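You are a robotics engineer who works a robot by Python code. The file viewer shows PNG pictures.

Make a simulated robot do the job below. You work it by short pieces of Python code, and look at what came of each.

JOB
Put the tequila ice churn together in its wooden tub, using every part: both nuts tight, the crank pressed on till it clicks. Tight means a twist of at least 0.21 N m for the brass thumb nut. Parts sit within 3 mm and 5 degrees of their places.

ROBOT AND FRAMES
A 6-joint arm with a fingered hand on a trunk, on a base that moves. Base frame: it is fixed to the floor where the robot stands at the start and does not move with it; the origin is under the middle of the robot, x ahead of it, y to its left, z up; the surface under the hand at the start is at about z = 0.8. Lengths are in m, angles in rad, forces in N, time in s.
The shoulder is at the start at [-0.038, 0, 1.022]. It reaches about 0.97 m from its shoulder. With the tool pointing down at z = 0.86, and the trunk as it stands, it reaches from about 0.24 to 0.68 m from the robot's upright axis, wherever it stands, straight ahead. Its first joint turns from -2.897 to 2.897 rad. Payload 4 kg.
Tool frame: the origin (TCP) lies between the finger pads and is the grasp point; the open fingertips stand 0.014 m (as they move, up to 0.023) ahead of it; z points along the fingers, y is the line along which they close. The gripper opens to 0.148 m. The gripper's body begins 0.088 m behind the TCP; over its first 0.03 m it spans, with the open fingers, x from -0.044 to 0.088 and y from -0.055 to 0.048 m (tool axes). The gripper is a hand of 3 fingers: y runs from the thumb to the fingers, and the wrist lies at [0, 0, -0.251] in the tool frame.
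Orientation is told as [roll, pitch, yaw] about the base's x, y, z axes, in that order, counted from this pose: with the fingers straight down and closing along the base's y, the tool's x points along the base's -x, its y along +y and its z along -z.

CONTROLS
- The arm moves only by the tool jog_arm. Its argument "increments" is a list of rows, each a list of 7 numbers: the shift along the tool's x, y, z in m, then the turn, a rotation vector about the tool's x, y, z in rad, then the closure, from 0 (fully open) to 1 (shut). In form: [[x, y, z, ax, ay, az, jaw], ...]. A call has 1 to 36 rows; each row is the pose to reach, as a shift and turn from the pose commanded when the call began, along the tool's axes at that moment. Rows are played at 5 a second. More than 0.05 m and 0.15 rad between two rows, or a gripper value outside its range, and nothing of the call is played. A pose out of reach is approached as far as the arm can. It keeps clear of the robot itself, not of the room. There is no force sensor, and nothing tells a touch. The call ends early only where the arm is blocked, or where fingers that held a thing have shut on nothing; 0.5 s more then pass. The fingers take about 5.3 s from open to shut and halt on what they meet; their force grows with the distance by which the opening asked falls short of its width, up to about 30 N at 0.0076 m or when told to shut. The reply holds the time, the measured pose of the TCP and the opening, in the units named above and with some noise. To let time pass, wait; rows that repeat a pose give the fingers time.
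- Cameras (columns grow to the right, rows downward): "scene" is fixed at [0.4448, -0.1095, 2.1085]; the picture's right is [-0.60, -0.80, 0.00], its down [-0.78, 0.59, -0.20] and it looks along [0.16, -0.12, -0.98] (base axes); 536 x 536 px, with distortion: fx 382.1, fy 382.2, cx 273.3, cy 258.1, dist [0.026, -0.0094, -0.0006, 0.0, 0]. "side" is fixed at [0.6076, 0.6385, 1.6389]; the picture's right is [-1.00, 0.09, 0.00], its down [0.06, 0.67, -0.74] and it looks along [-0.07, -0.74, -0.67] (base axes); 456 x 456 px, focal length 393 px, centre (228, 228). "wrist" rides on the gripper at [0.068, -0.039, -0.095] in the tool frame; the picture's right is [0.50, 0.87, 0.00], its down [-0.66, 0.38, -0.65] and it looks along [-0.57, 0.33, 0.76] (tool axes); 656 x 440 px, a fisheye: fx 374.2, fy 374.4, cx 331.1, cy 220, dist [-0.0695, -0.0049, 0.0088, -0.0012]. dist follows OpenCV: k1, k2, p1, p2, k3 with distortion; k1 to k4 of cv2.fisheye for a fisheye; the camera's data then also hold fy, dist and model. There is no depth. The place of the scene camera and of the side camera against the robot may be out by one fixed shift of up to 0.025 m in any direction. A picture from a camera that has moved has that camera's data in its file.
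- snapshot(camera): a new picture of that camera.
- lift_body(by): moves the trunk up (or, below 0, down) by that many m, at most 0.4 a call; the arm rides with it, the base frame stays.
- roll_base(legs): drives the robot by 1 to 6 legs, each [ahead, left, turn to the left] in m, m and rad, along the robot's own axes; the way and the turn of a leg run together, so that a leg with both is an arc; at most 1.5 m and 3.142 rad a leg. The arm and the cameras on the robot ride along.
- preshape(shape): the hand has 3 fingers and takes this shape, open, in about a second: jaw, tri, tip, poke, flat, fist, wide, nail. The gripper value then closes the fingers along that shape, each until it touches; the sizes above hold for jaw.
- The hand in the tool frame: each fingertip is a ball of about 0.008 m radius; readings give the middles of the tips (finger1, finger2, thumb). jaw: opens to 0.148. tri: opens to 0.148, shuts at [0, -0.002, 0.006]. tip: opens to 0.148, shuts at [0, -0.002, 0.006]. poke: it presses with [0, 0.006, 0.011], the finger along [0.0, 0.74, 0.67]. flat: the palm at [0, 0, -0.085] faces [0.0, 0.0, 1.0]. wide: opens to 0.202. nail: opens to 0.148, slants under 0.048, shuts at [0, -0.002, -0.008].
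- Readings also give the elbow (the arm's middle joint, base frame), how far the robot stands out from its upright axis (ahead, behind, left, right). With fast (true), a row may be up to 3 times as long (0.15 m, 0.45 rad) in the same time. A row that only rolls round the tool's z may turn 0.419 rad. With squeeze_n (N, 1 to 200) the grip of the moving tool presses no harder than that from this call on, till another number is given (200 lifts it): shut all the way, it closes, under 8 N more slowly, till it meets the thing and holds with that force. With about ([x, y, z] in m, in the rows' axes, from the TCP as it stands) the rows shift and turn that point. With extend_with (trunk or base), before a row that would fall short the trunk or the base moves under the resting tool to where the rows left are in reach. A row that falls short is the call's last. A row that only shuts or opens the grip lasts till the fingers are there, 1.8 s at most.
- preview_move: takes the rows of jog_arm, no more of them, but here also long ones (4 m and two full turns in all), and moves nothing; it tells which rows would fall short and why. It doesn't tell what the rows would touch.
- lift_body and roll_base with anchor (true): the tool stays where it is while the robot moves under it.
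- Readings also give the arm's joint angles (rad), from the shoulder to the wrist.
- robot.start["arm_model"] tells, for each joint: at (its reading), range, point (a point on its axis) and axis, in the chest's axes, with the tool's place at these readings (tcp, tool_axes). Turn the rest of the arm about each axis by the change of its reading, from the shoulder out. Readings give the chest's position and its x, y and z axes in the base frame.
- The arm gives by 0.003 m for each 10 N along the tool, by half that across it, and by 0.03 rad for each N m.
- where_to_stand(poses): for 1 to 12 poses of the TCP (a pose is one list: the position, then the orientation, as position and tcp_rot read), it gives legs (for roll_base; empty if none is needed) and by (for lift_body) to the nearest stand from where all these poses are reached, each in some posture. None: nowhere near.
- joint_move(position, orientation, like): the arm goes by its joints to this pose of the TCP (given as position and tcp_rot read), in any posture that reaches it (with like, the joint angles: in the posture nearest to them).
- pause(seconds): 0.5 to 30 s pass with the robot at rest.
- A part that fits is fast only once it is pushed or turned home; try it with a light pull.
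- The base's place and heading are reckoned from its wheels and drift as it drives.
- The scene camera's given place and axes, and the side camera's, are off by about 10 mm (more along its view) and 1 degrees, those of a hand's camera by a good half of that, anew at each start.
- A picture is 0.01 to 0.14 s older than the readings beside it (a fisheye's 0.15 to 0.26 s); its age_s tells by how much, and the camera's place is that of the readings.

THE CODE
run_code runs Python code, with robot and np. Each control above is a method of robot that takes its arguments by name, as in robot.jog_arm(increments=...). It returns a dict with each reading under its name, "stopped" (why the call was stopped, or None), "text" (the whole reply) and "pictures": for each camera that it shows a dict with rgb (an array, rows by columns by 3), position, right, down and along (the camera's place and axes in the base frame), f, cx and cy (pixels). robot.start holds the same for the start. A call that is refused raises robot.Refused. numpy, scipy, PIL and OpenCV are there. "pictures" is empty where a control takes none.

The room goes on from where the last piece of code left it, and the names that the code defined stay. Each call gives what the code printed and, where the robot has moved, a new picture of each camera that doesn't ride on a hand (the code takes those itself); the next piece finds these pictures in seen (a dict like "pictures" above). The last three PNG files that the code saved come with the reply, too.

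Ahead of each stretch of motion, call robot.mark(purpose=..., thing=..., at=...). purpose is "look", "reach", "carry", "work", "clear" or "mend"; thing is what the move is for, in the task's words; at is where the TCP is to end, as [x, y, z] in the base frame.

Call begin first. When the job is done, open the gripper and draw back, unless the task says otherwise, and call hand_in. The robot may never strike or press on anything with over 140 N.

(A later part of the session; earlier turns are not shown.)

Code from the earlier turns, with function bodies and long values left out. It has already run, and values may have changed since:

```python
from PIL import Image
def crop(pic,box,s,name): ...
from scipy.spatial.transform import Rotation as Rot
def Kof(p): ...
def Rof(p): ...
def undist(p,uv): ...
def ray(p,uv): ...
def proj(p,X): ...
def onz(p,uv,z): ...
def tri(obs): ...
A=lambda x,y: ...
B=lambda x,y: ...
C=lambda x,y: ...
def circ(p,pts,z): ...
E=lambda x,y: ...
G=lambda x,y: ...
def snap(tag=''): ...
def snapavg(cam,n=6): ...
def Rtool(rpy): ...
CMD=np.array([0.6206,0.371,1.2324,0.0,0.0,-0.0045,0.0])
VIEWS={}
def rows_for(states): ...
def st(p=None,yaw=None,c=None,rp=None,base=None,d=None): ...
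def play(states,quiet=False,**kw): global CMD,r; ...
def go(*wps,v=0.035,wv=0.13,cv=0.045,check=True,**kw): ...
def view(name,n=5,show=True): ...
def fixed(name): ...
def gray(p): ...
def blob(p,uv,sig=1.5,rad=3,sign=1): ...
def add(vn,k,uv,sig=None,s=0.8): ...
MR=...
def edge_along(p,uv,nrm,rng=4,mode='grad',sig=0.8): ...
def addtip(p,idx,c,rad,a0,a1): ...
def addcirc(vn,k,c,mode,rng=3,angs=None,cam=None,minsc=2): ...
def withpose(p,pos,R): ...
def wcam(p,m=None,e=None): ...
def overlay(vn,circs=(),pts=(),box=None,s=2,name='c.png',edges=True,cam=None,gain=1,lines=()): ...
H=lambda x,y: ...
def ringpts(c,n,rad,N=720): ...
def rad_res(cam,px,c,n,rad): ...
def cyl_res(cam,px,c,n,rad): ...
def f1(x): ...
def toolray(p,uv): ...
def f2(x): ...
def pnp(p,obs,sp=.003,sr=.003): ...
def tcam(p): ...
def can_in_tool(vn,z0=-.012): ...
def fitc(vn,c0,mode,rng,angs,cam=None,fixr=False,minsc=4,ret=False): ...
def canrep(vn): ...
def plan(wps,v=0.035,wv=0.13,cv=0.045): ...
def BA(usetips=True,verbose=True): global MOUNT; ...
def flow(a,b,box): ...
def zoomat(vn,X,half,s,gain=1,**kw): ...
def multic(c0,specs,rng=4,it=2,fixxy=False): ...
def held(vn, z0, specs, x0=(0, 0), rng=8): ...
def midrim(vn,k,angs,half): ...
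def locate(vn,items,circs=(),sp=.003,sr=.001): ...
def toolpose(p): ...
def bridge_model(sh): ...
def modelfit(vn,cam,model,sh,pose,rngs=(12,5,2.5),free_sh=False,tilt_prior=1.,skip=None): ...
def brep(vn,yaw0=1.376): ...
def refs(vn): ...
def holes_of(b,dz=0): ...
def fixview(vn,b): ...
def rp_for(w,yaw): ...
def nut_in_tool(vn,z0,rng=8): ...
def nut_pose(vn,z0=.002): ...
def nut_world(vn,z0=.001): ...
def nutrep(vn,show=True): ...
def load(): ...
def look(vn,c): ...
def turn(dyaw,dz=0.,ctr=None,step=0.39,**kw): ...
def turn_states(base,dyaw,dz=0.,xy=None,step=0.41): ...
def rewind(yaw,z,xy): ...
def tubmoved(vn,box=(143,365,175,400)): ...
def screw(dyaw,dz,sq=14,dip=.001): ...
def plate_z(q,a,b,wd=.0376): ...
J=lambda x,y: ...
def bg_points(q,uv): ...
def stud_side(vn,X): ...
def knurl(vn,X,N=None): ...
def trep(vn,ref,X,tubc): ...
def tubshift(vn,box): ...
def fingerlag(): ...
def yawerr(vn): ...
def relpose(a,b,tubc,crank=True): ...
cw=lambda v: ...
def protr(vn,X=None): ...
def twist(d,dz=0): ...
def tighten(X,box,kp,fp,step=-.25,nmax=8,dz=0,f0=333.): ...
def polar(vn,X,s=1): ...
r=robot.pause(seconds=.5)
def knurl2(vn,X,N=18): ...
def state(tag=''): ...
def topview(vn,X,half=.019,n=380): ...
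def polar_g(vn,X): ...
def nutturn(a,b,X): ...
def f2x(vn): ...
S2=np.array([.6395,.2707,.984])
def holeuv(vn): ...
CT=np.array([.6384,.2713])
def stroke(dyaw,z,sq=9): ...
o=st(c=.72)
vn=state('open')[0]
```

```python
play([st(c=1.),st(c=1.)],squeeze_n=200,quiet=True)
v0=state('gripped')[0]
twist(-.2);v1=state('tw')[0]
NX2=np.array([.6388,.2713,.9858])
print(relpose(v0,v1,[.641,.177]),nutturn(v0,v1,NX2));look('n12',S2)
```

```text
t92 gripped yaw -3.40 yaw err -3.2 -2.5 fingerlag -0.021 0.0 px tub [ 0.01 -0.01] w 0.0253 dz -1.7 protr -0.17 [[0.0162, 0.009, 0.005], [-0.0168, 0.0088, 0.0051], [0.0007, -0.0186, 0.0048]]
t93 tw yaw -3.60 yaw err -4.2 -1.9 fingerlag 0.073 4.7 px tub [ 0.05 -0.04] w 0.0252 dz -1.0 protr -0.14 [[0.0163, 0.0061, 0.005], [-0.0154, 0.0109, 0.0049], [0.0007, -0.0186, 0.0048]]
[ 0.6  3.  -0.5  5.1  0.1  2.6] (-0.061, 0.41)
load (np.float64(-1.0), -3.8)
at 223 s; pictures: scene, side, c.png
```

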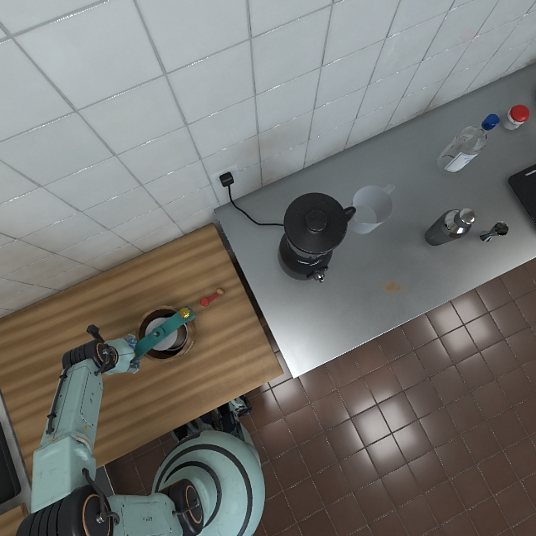

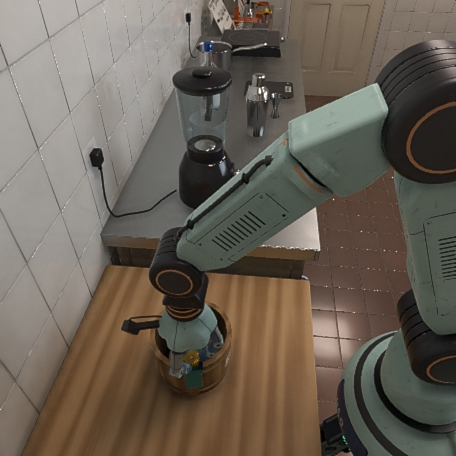

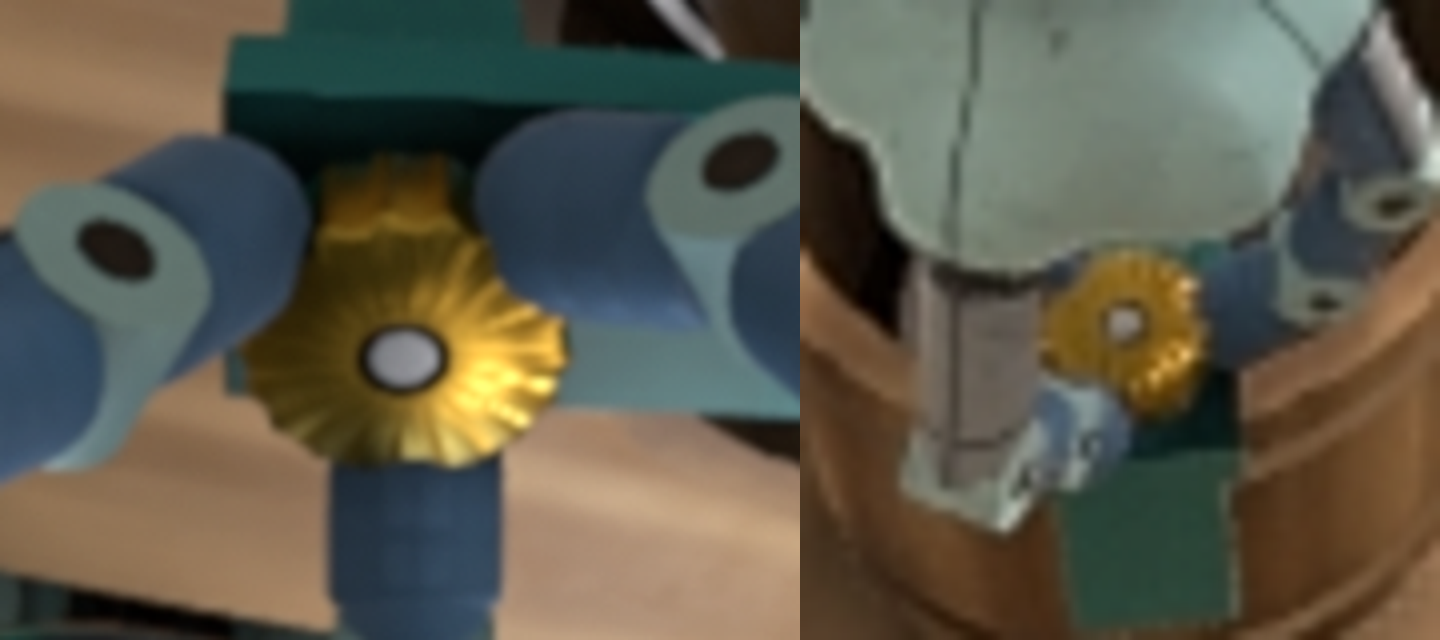

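```python
def summ(vn):
    p=VIEWS[vn];rr=p['read'];T=np.array(rr['fingertips']);a=np.arctan2(T[:,1],T[:,0])-np.radians([30,150,-90])
    ye=(rr['tcp_rot'][2]-p['cmd'][5]+np.pi)%(2*np.pi)-np.pi;yc=Rot.from_matrix(Rof(p)@MR.T@Rtool(p['cmd'][3:6]).T).as_rotvec()
    print(vn,'yaw %.2f'%p['cmd'][5],'err %.1f'%(ye*1e3),np.round(yc*1e3,1),'lag',np.round(-a,3),'f2x %.1f'%(f2x(vn)-333.5),'pos err',np.round((np.array(rr['position'])-p['cmd'][:3])*1e3,1),rr['joint angles'],holeuv(vn))
for v in ['t77','t78','t79','t80','t81','t82','t83','t87','t89','t90','t91','t92','t93','n12']:
    try: summ(v)
    except Exception as e: print(v,e)
Image.fromarray(np.vstack([np.hstack([overlay(a,box=(265,140,405,270),s=3,gain=1.3,name=None,edges=False) for a in row]) for row in(['t78','t79','t80','t82'],['t90','t91','t92','t93'])])).save('c.png')
```

```text
t77 yaw -1.90 err 0.0 [-1.   0.9 -0.2] lag [-0.021  0.007 -0.007] f2x 1.7 pos err [0.2 0.4 2.7] [0.611, 0.323, 0.0, 1.881, 0.105, 0.827, -0.353] [335.017 207.672]
t78 yaw -1.90 err -2.0 [-1.2  1.5 -2.7] lag [-0.039 -0.006  0.011] f2x 2.6 pos err [ 0.2 -0.3  0.5] [0.609, 0.325, 0.0, 1.881, 0.105, 0.826, -0.349] [335.6027 208.1817]
t79 yaw -1.98 err 3.0 [-0.4  1.9  2.6] lag [0.027 0.099 0.011] f2x 4.3 pos err [-0.7 -0.8  0.8] [0.609, 0.326, 0.0, 1.88, 0.103, 0.829, -0.272] [334.834  206.8158]
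t80 yaw -2.06 err 4.0 [-1.9 -0.5  5.6] lag [0.132 0.102 0.011] f2x 6.7 pos err [ 0.2 -1.5  0.9] [0.611, 0.326, 0.0, 1.881, 0.105, 0.824, -0.197] [335.3208 205.727 ]
t81 yaw -2.14 err 9.0 [-1.4  6.6  9.5] lag [0.118 0.102 0.011] f2x 7.6 pos err [ 0.2 -1.7  0.9] [0.611, 0.33, 0.0, 1.876, 0.103, 0.833, -0.12] [335.3404 205.3053]
t82 yaw -2.22 err 12.0 [-0.2  4.9 10.2] lag [0.065 0.102 0.011] f2x 7.0 pos err [ 0.1 -1.7  0.9] [0.611, 0.328, 0.0, 1.876, 0.103, 0.833, -0.042] [334.9669 205.3955]
t83 yaw -2.22 err -2.0 [ 0.1  2.8 -2.1] lag [-0.     0.038  0.013] f2x 1.9 pos err [0.8 0.6 0.7] [0.609, 0.326, 0.0, 1.878, 0.103, 0.831, -0.028] [333.2145 205.7212]
t87 yaw -4.65 err 0.8 [0.3 3.4 1.1] lag [ 0.065 -0.035 -0.   ] f2x -1.4 pos err [0.7 0.2 0.4] [0.192, 0.14, 0.0, 2.147, 0.04, 0.726, 2.854] [335.0507 209.3881]
t89 yaw -3.55 err -1.2 [3.3 0.5 1.2] lag [-0.017 -0.019 -0.005] f2x 0.2 pos err [-1.7  0.1 -0.3] [0.195, 0.138, 0.0, 2.149, 0.044, 0.724, 1.749] [334.9527 206.4587]
t90 yaw -4.65 err 5.8 [-1.   2.4  5.8] lag [-0.017 -0.019 -0.005] f2x -0.5 pos err [ 1.7  0.7 -0.7] [0.192, 0.14, 0.0, 2.145, 0.037, 0.724, 2.852] [335.165  207.5621]
t91 yaw -3.40 err -3.2 [-4.9  0.1 -2.5] lag [ 0.014 -0.001  0.014] f2x 0.2 pos err [0.6 0.7 0.2] [0.188, 0.138, 0.0, 2.147, 0.031, 0.723, 1.616] [334.3175 206.1372]
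t92 yaw -3.40 err -3.2 [-5.4 -1.9 -2.5] lag [ 0.017 -0.041 -0.038] f2x 0.0 pos err [ 1.   1.2 -1.5] [0.188, 0.14, 0.0, 2.149, 0.031, 0.719, 1.618] [336.9373 209.5462]
t93 yaw -3.60 err -4.2 [-3.9 -2.2 -1.9] lag [ 0.166  0.092 -0.038] f2x 4.7 pos err [ 1.4 -0.3 -0.3] [0.19, 0.14, 0.0, 2.149, 0.033, 0.719, 1.813] [335.65   209.5193]
n12 yaw -3.60 err -4.2 [-3.9 -2.2 -1.9] lag [ 0.166  0.092 -0.038] f2x 4.8 pos err [ 1.4 -0.3 -0.3] [0.19, 0.14, 0.0, 2.149, 0.033, 0.719, 1.813] [335.6843 209.4689]
at 223 s; pictures: c.png
```

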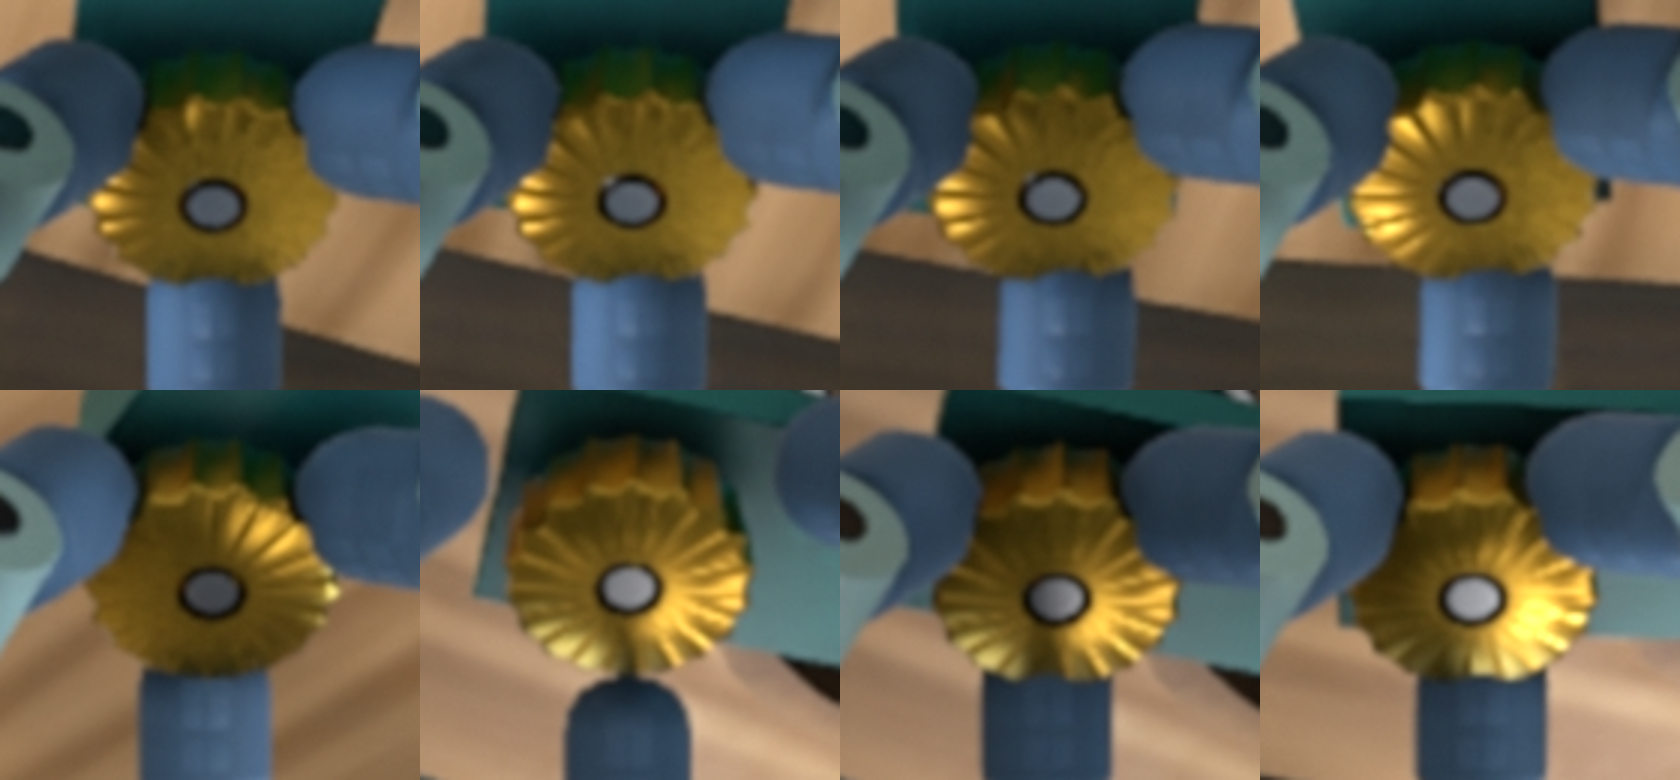

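```python
twist(-.12);v2=state('tw')[0];summ(v2)
print(relpose(v1,v2,[.641,.177]),nutturn(v1,v2,NX2));look('n13',S2)
```

```text
t94 tw yaw -3.72 yaw err 3.8 4.9 fingerlag 0.043 3.7 px tub [ 0.07 -0.04] w 0.0249 dz -0.8 protr -0.13 [[0.0158, 0.0068, 0.0044], [-0.016, 0.0103, 0.0043], [0.0007, -0.0186, 0.0048]]
t94 yaw -3.72 err 3.8 [-4.8 -1.1  4.9] lag [ 0.117  0.048 -0.038] f2x 3.7 pos err [ 1.8 -0.6 -0.3] [0.188, 0.14, 0.0, 2.147, 0.033, 0.719, 1.929] [335.4829 210.3605]
[ 0.7  2.4 -0.3  2.9  0.2 -3.6] (-0.118, 0.74)
load (np.float64(-0.8), -4.8)
at 224 s; pictures: scene, side, c.png
```

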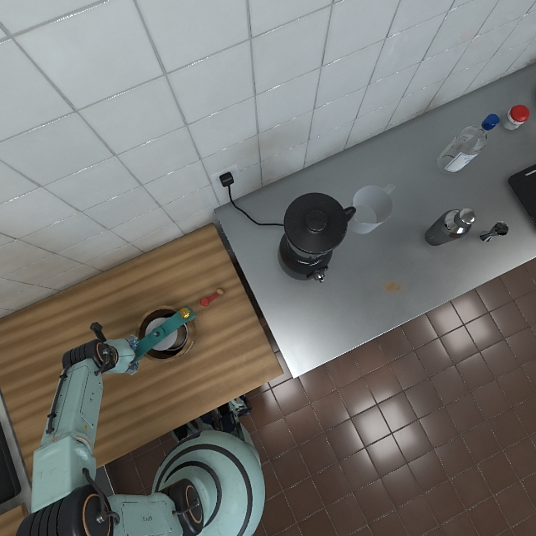

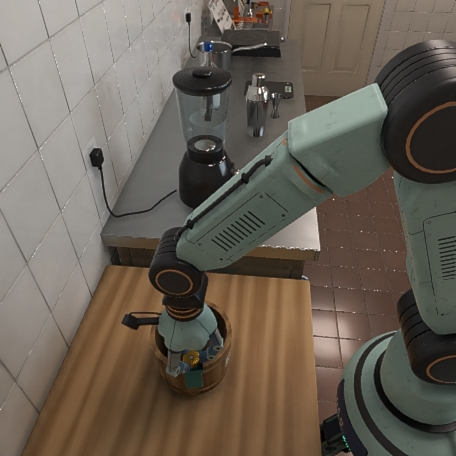

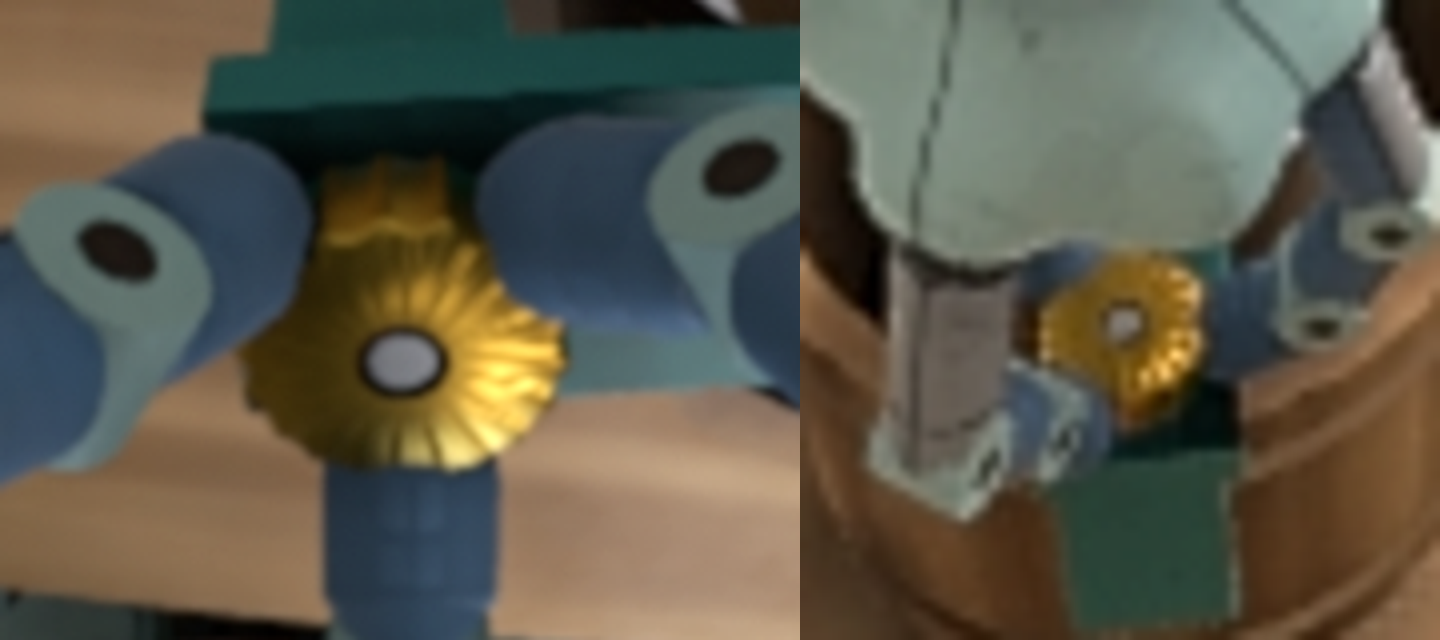

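```python
twist(-.12);v3=state('tw')[0];summ(v3)
print(relpose(v2,v3,[.641,.177]),nutturn(v2,v3,NX2));look('n14',S2)
```

```text
t95 tw yaw -3.84 yaw err 2.8 3.1 fingerlag 0.033 1.7 px tub [ 0.06 -0.06] w 0.0245 dz -1.3 protr -0.11 [[0.0158, 0.0068, 0.0044], [-0.0166, 0.01, 0.0049], [0.0007, -0.0186, 0.0048]]
t95 yaw -3.84 err 2.8 [-2.7 -1.3  3.1] lag [ 0.117  0.019 -0.038] f2x 1.7 pos err [ 0.7 -0.3 -0.1] [0.192, 0.14, 0.0, 2.149, 0.035, 0.717, 2.044] [334.6012 210.5077]
[ 0.6  1.8 -0.1  0.4 -0.2  2.4] (-0.14, 0.86)
load (np.float64(-1.3), -5.8)
at 225 s; pictures: scene, side, c.png
```

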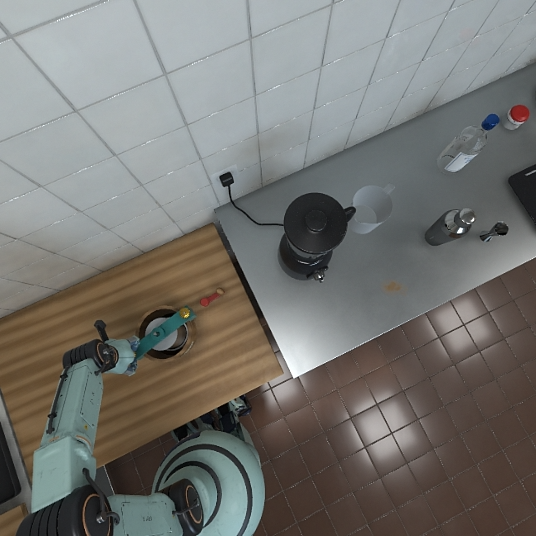

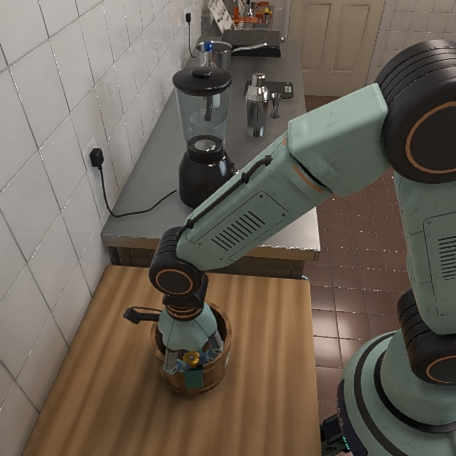

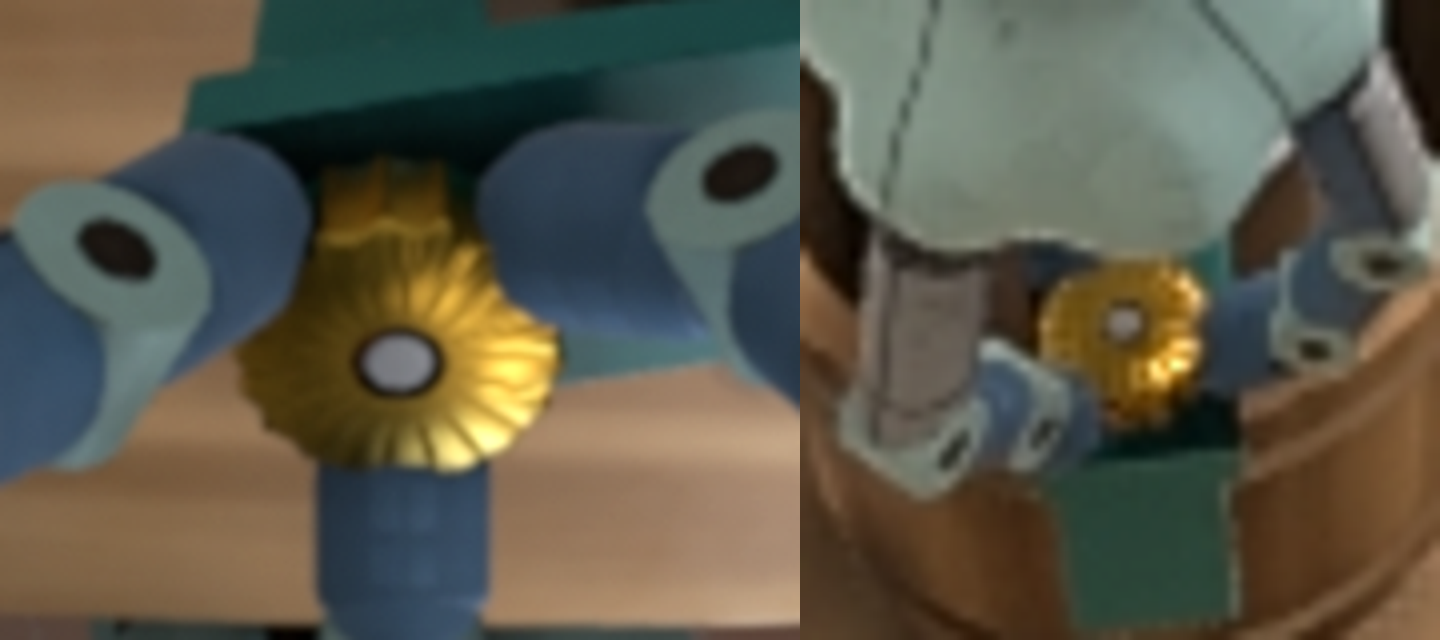

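```python
prev=v3
while CMD[5]>-4.45:
    twist(-.26);vn,fx,ts=state('tw');summ(vn);ye=np.mean(yawerr(vn));prev=vn
    if ye>6.5 or fx>5 or ts>.25 or r['grip_width']<.022: break
look('n15',S2)
```

```text
t96 tw yaw -4.10 yaw err -1.2 1.5 fingerlag -0.004 -0.8 px tub [ 0.06 -0.04] w 0.0251 dz -1.3 protr -0.06 [[0.0151, 0.008, 0.0042], [-0.0182, 0.009, 0.005], [-0.0003, -0.018, 0.005]]
t96 yaw -4.10 err -1.2 [3.3 2.5 1.5] lag [ 0.036 -0.064  0.017] f2x -0.8 pos err [ 2.3 -0.5 -1.8] [0.195, 0.143, 0.0, 2.142, 0.044, 0.726, 2.297] [333.9937 211.0788]
t97 tw yaw -4.36 yaw err 2.8 1.5 fingerlag -0.011 -0.9 px tub [ 0.05 -0.04] w 0.0251 dz -1.2 protr -0.06 [[0.0151, 0.008, 0.0042], [-0.0182, 0.009, 0.005], [0.0001, -0.0185, 0.0049]]
t97 yaw -4.36 err 2.8 [ 2.7 -2.5  1.5] lag [ 0.036 -0.064 -0.005] f2x -0.9 pos err [ 1.9 -0.7 -1.9] [0.197, 0.14, 0.0, 2.147, 0.047, 0.719, 2.553] [334.4633 211.616 ]
t98 tw yaw -4.62 yaw err 4.8 1.5 fingerlag -0.036 -0.6 px tub [ 0.05 -0.02] w 0.0251 dz -1.0 protr -0.03 [[0.0145, 0.0091, 0.0047], [-0.0182, 0.009, 0.005], [0.0001, -0.0179, 0.0055]]
t98 yaw -4.62 err 4.8 [-1.5  1.5  1.5] lag [-0.037 -0.064 -0.006] f2x -0.6 pos err [ 2.  -0.3 -0.2] [0.194, 0.141, 0.0, 2.145, 0.037, 0.723, 2.824] [334.4355 211.7012]
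load (np.float64(-1.0), -1.8)
at 227 s; pictures: scene, side, c.png
```

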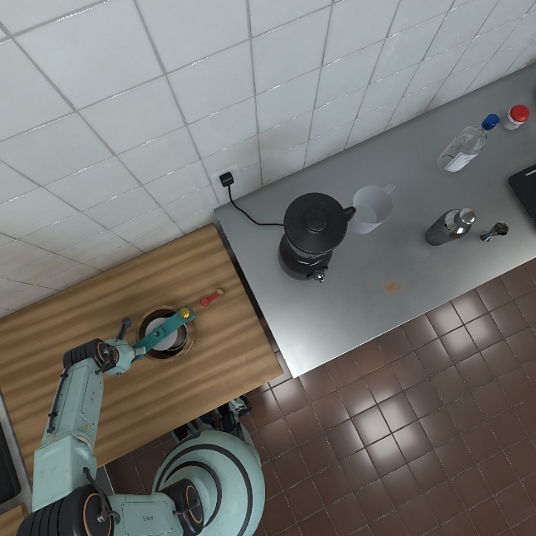

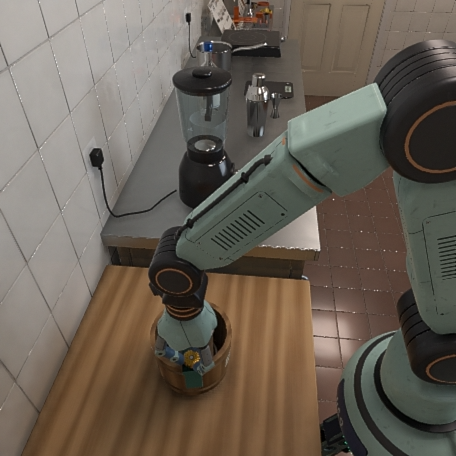

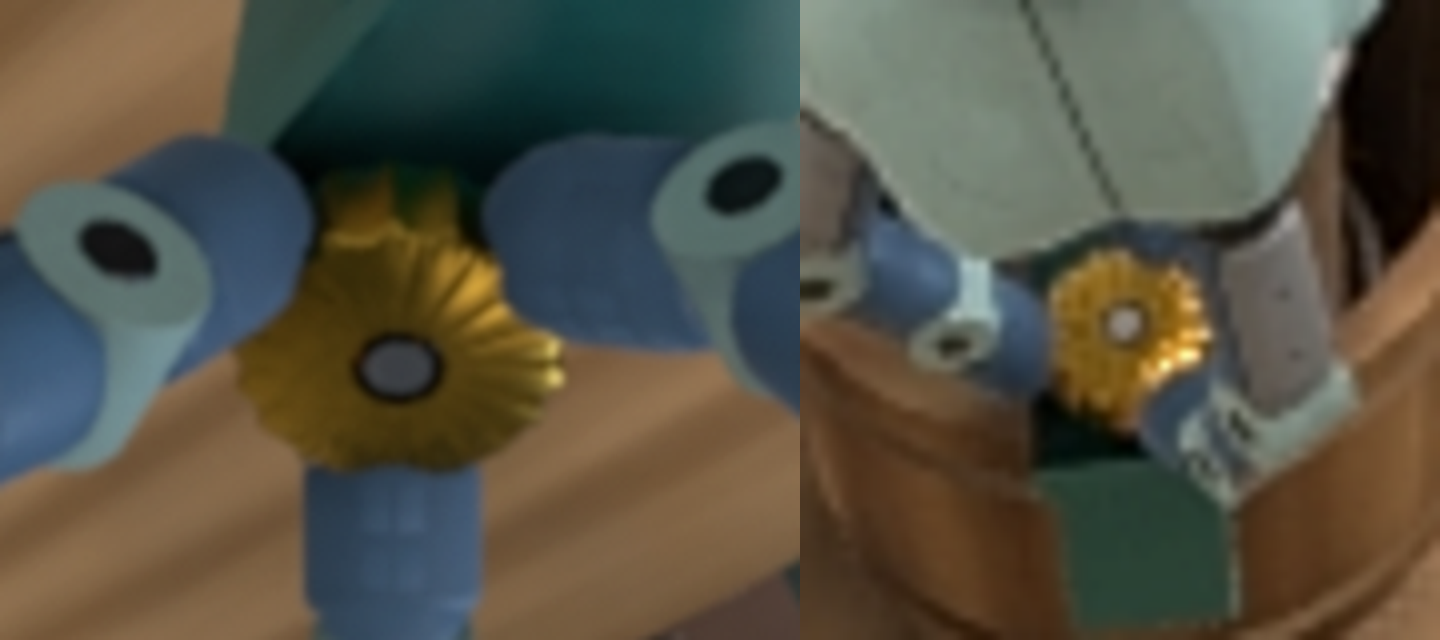

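```python
o=st(c=.72);play([o]+turn_states(o,-2.2-o[5],.9881-o[2],CT),quiet=True)
play([st(c=1.),st(c=1.)],squeeze_n=200,quiet=True)
prev=state('gripped')[0];summ(prev)
while CMD[5]>-4.3:
    twist(-.22);vn,fx,ts=state('tw');summ(vn);print(nutturn(prev,vn,NX2));ye=np.mean(yawerr(vn));prev=vn
    if ye>6 or fx>3.5 or ts>.25 or r['grip_width']<.022: break
look('n16',S2)
```

```text
t99 gripped yaw -2.20 yaw err 0.0 -0.4 fingerlag -0.028 -3.1 px tub [ 0.06 -0.05] w 0.0254 dz 0.7 protr -0.02 [[0.017, 0.0098, 0.0048], [-0.0159, 0.008, 0.0046], [0.0005, -0.0188, 0.0046]]
t99 yaw -2.20 err 0.0 [-1.4  0.8 -0.4] lag [ 0.001 -0.057 -0.027] f2x -3.1 pos err [-0.1 -0.4  0.9] [0.192, 0.136, 0.0, 2.149, 0.035, 0.724, 0.407] [336.7437 203.9381]
t100 tw yaw -2.42 yaw err -3.0 -4.2 fingerlag -0.028 -1.8 px tub [ 0.07 -0.07] w 0.0254 dz -0.5 protr -0.04 [[0.017, 0.0098, 0.0048], [-0.0159, 0.008, 0.0046], [0.0005, -0.0188, 0.0046]]
t100 yaw -2.42 err -3.0 [-1.6  3.6 -4.2] lag [ 0.001 -0.057 -0.027] f2x -1.8 pos err [-0.3 -0.4  0.6] [0.192, 0.14, 0.0, 2.145, 0.035, 0.728, 0.632] [336.6511 204.0209]
(-0.214, 0.84)
t101 tw yaw -2.64 yaw err -4.0 0.3 fingerlag -0.029 -5.0 px tub [ 0.04 -0.01] w 0.0258 dz -0.9 protr -0.0 [[0.017, 0.0098, 0.0048], [-0.015, 0.0075, 0.0051], [0.0005, -0.0188, 0.0046]]
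t101 yaw -2.64 err -4.0 [-1.   2.7  0.3] lag [ 0.001 -0.06  -0.027] f2x -5.0 pos err [-1.7 -1.1 -0.8] [0.192, 0.138, 0.0, 2.147, 0.035, 0.728, 0.85] [336.6178 203.929 ]
(-0.227, 0.7)
t102 tw yaw -2.86 yaw err -5.0 -5.6 fingerlag -0.009 6.0 px tub [ 0.04 -0.02] w 0.0258 dz -0.8 protr -0.0 [[0.017, 0.0098, 0.0048], [-0.0151, 0.0087, 0.0048], [0.0005, -0.0188, 0.0046]]
t102 yaw -2.86 err -5.0 [-1.2 -0.3 -5.6] lag [ 0.001 -0.001 -0.027] f2x 6.0 pos err [-1.9 -0.7 -0.9] [0.192, 0.134, 0.0, 2.15, 0.035, 0.723, 1.073] [337.5994 203.6353]
(-0.183, 0.75)
load (np.float64(-0.8), -0.8)
at 237 s; pictures: scene, side, c.png
```

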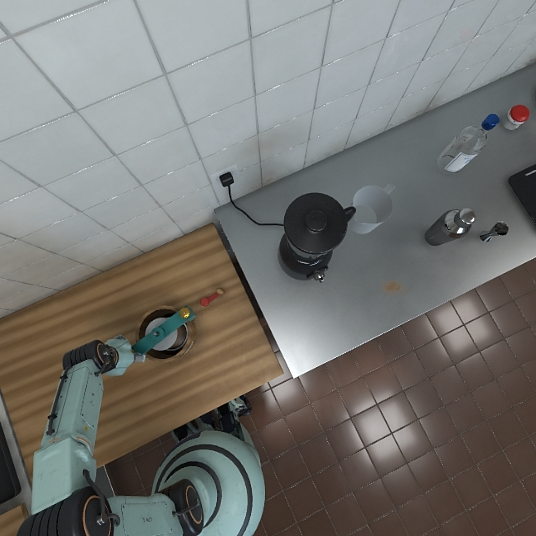

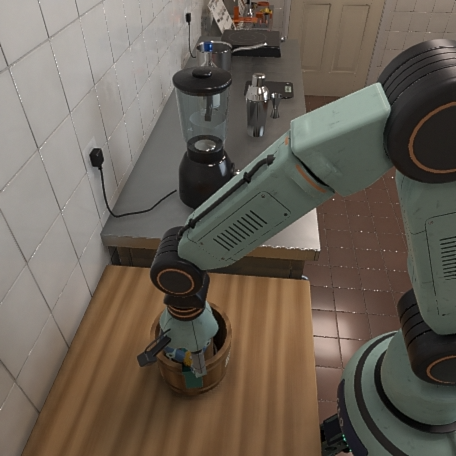

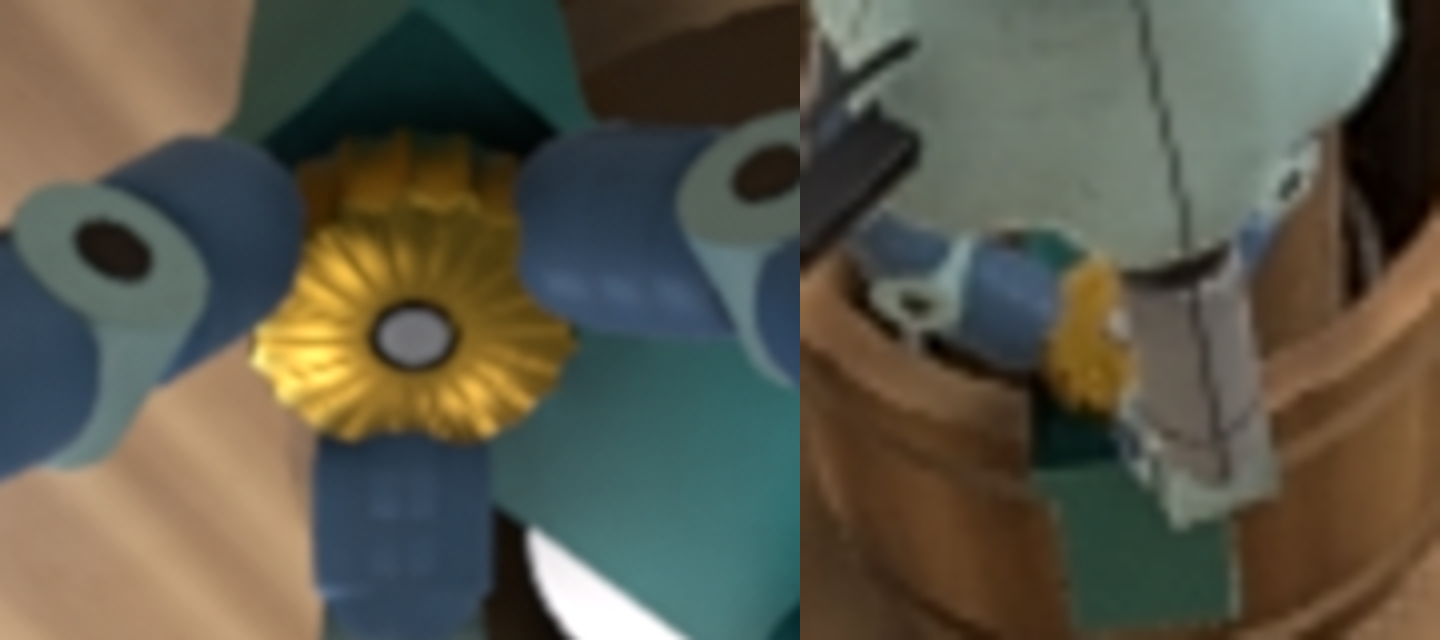

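```python
def step(d):
    global prev
    twist(d);vn,fx,ts=state('tw');summ(vn);print('nut turned',nutturn(prev,vn,NX2));prev=vn;look('nx',S2)
step(-.16)
```

```text
t103 tw yaw -3.02 yaw err 0.0 2.2 fingerlag -0.009 2.1 px tub [ 0.01 -0.04] w 0.026 dz -0.9 protr 0.01 [[0.017, 0.0098, 0.0048], [-0.0151, 0.0087, 0.0048], [0.0005, -0.0188, 0.0046]]
t103 yaw -3.02 err 0.0 [-0.5  1.7  2.2] lag [ 0.001 -0.001 -0.027] f2x 2.1 pos err [-0.7  0.  -0.4] [0.192, 0.136, 0.0, 2.149, 0.037, 0.726, 1.225] [338.2846 204.1744]
nut turned (-0.153, 0.74)
load (np.float64(-0.9), -0.8)
at 241 s; pictures: scene, side, c.png
```

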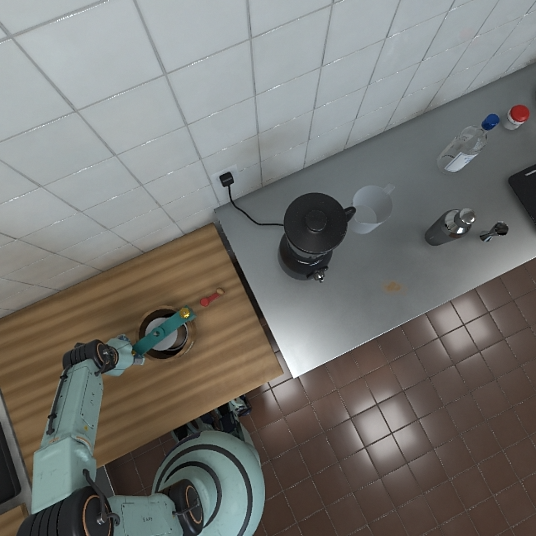

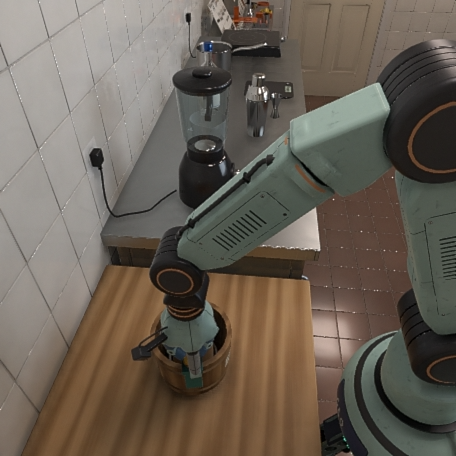

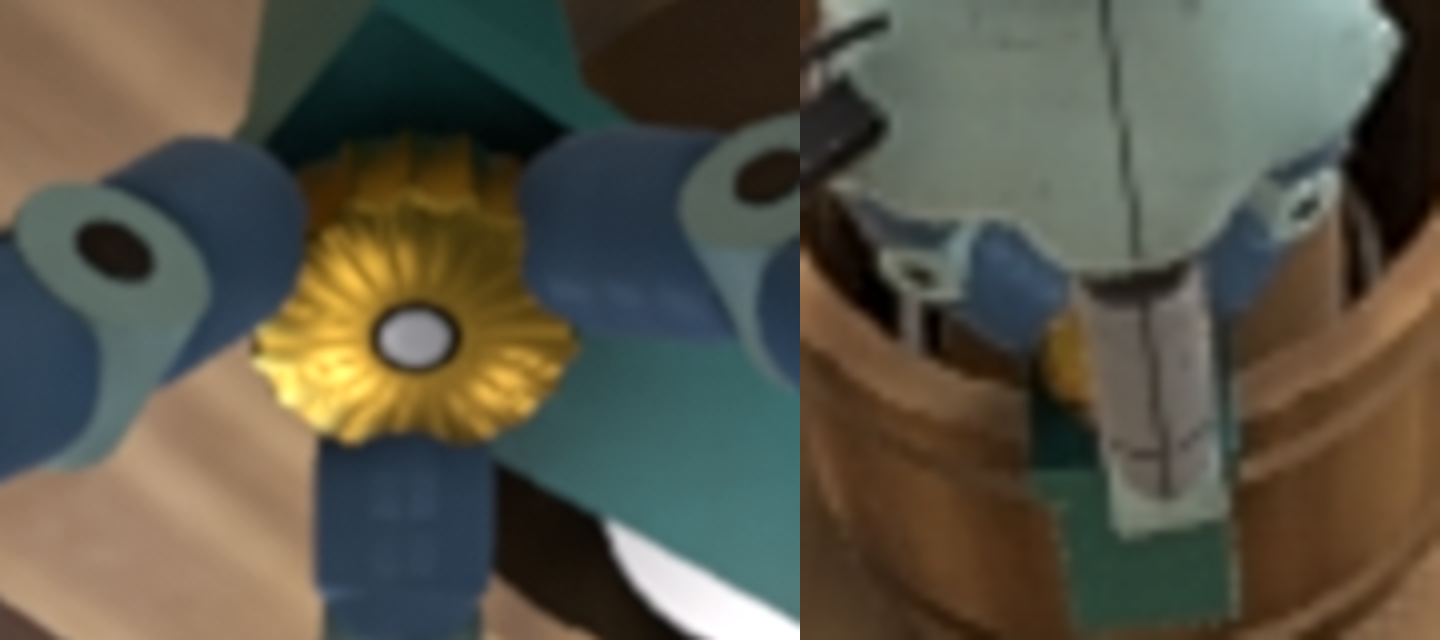

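```python
while CMD[5]>-4.3:
    twist(-.24);vn,fx,ts=state('tw');summ(vn);nt=nutturn(prev,vn,NX2);print(nt);ye=np.mean(yawerr(vn));prev=vn
    if ye>6 or fingerlag()>.03 or nt[0]>-.18 and nt[0]<0 or ts>.25 or r['grip_width']<.022: break
look('n17',S2)
```

```text
t104 tw yaw -3.26 yaw err -2.2 -3.8 fingerlag 0.033 2.8 px tub [ 0.02 -0.02] w 0.0261 dz -1.3 protr 0.0 [[0.017, 0.0098, 0.0048], [-0.0148, 0.0101, 0.005], [-0.0004, -0.0183, 0.0041]]
t104 yaw -3.26 err -2.2 [ 0.5  6.  -3.8] lag [0.001 0.075 0.022] f2x 2.8 pos err [-1.9  2.1 -1.4] [0.19, 0.14, 0.0, 2.145, 0.038, 0.731, 1.47] [338.9447 204.5665]
(-0.227, 0.43)
load (np.float64(-1.3), 0.2)
at 242 s; pictures: scene, side, c.png
```

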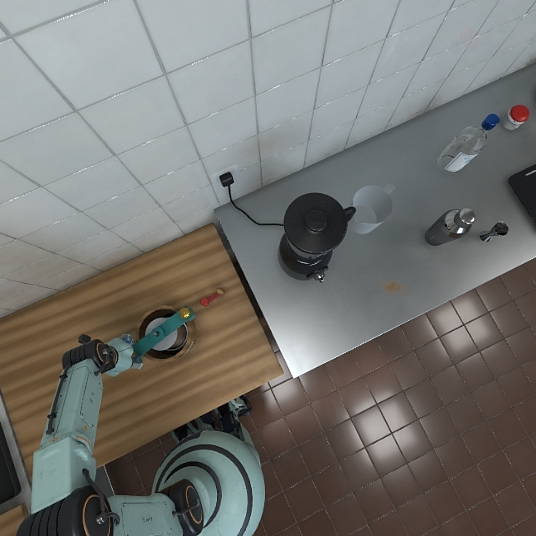

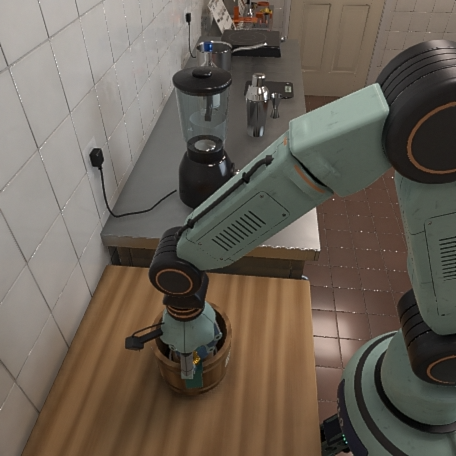

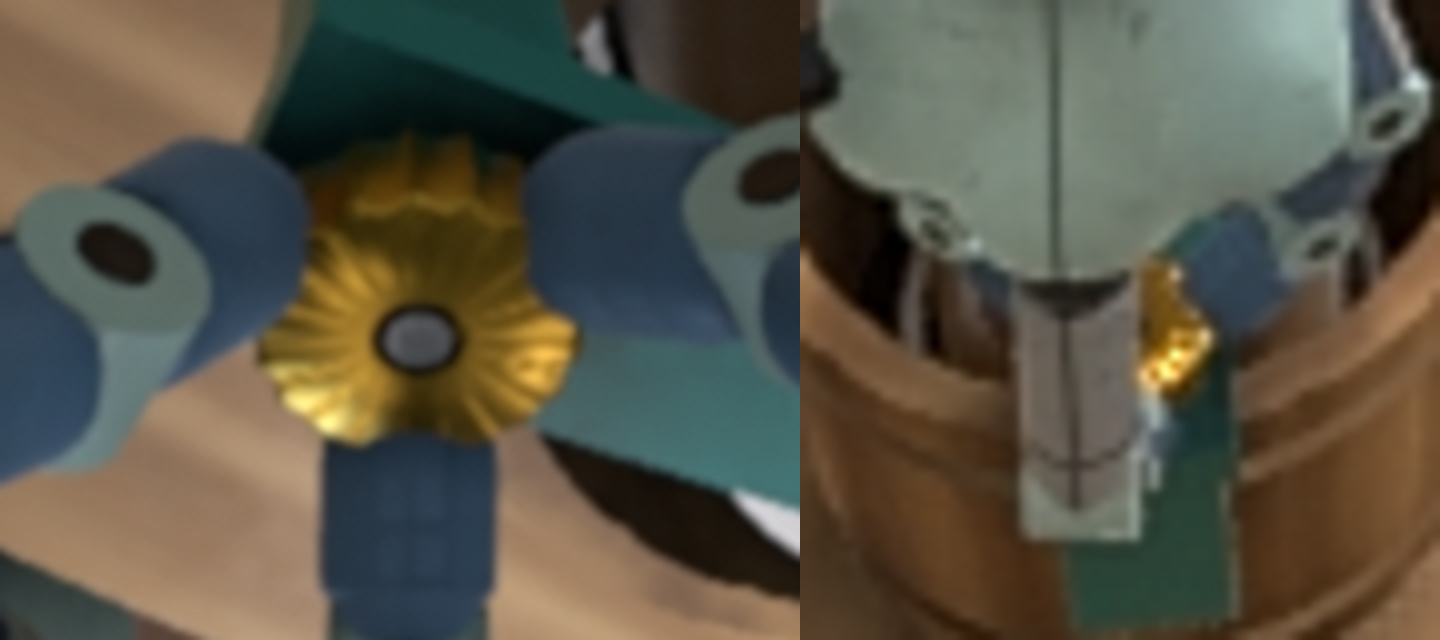

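```python
while CMD[5]>-4.4:
    twist(-.24);vn,fx,ts=state('tw');summ(vn);nt=nutturn(prev,vn,NX2);print(nt);ye=np.mean(yawerr(vn));prev=vn
    if ye>6 or fingerlag()>.07 or nt[0]>-.18 and nt[0]<0 or ts>.25 or r['grip_width']<.022: break
look('n18',S2)
```

```text
t105 tw yaw -3.50 yaw err 1.8 2.9 fingerlag 0.033 4.0 px tub [-0.03 -0.05] w 0.0261 dz -1.9 protr 0.05 [[0.017, 0.0098, 0.0048], [-0.0148, 0.0101, 0.005], [-0.0004, -0.0183, 0.0041]]
t105 yaw -3.50 err 1.8 [-2.4  5.6  2.9] lag [0.001 0.075 0.022] f2x 4.0 pos err [-1.6  2.5 -1.5] [0.187, 0.14, 0.0, 2.147, 0.033, 0.728, 1.712] [339.78   204.4685]
(-0.236, 0.66)
t106 tw yaw -3.74 yaw err -2.2 -4.1 fingerlag 0.085 9.4 px tub [ 0.02 -0.08] w 0.0261 dz -0.5 protr 0.09 [[0.018, 0.0094, 0.0054], [-0.0134, 0.0116, 0.0054], [-0.0004, -0.0183, 0.0041]]
t106 yaw -3.74 err -2.2 [-1.9 -4.  -4.1] lag [0.042 0.19  0.022] f2x 9.4 pos err [-0.7  1.  -0.2] [0.188, 0.134, 0.0, 2.154, 0.038, 0.717, 1.953] [340.3279 204.8562]
(-0.105, 0.15)
load (np.float64(-0.5), 11.2)
at 243 s; pictures: scene, side, c.png
```

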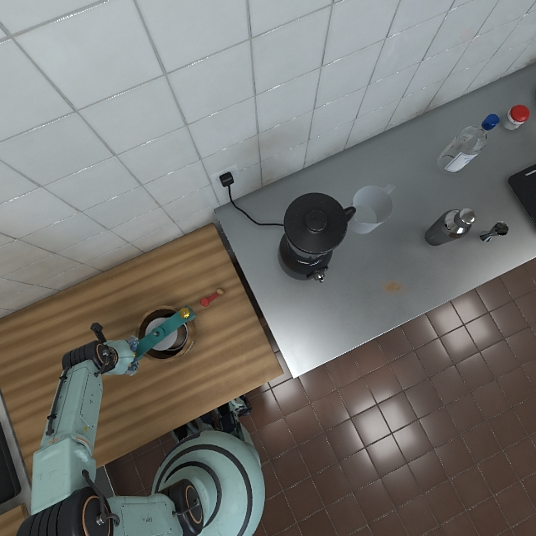

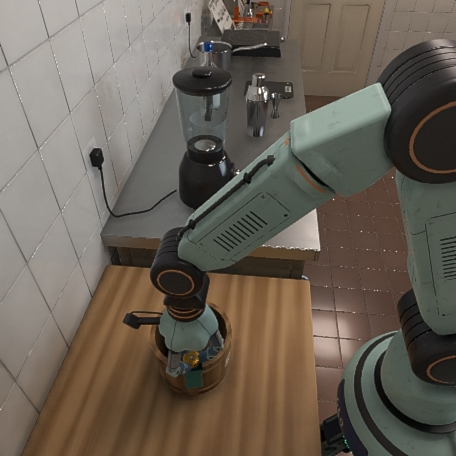

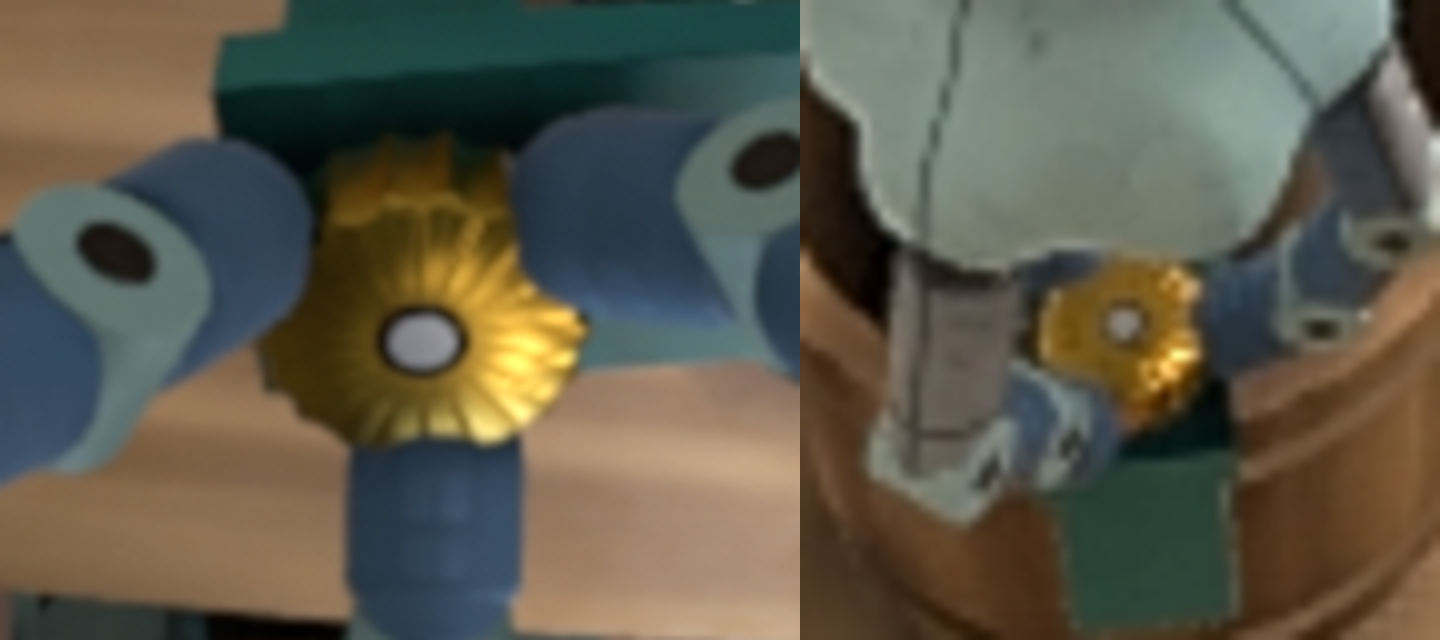

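```python
step(-.10);print(r['chest position'])
```

```text
t107 tw yaw -3.84 yaw err -0.2 -0.3 fingerlag 0.113 11.1 px tub [ 0.02 -0.08] w 0.0254 dz -1.3 protr 0.07 [[0.0181, 0.0085, 0.0052], [-0.0135, 0.0127, 0.005], [-0.0004, -0.0183, 0.0041]]
t107 yaw -3.84 err -0.2 [-2.1 -1.3 -0.3] lag [0.085 0.231 0.022] f2x 11.1 pos err [ 0.9  1.2 -1.2] [0.19, 0.136, 0.0, 2.15, 0.04, 0.719, 2.047] [339.3894 206.1171]
nut turned (-0.009, 0.92)
load (np.float64(-1.3), 11.2)
[0.2208, 0.345, 1.1256]
at 244 s; pictures: scene, side, c.png
```

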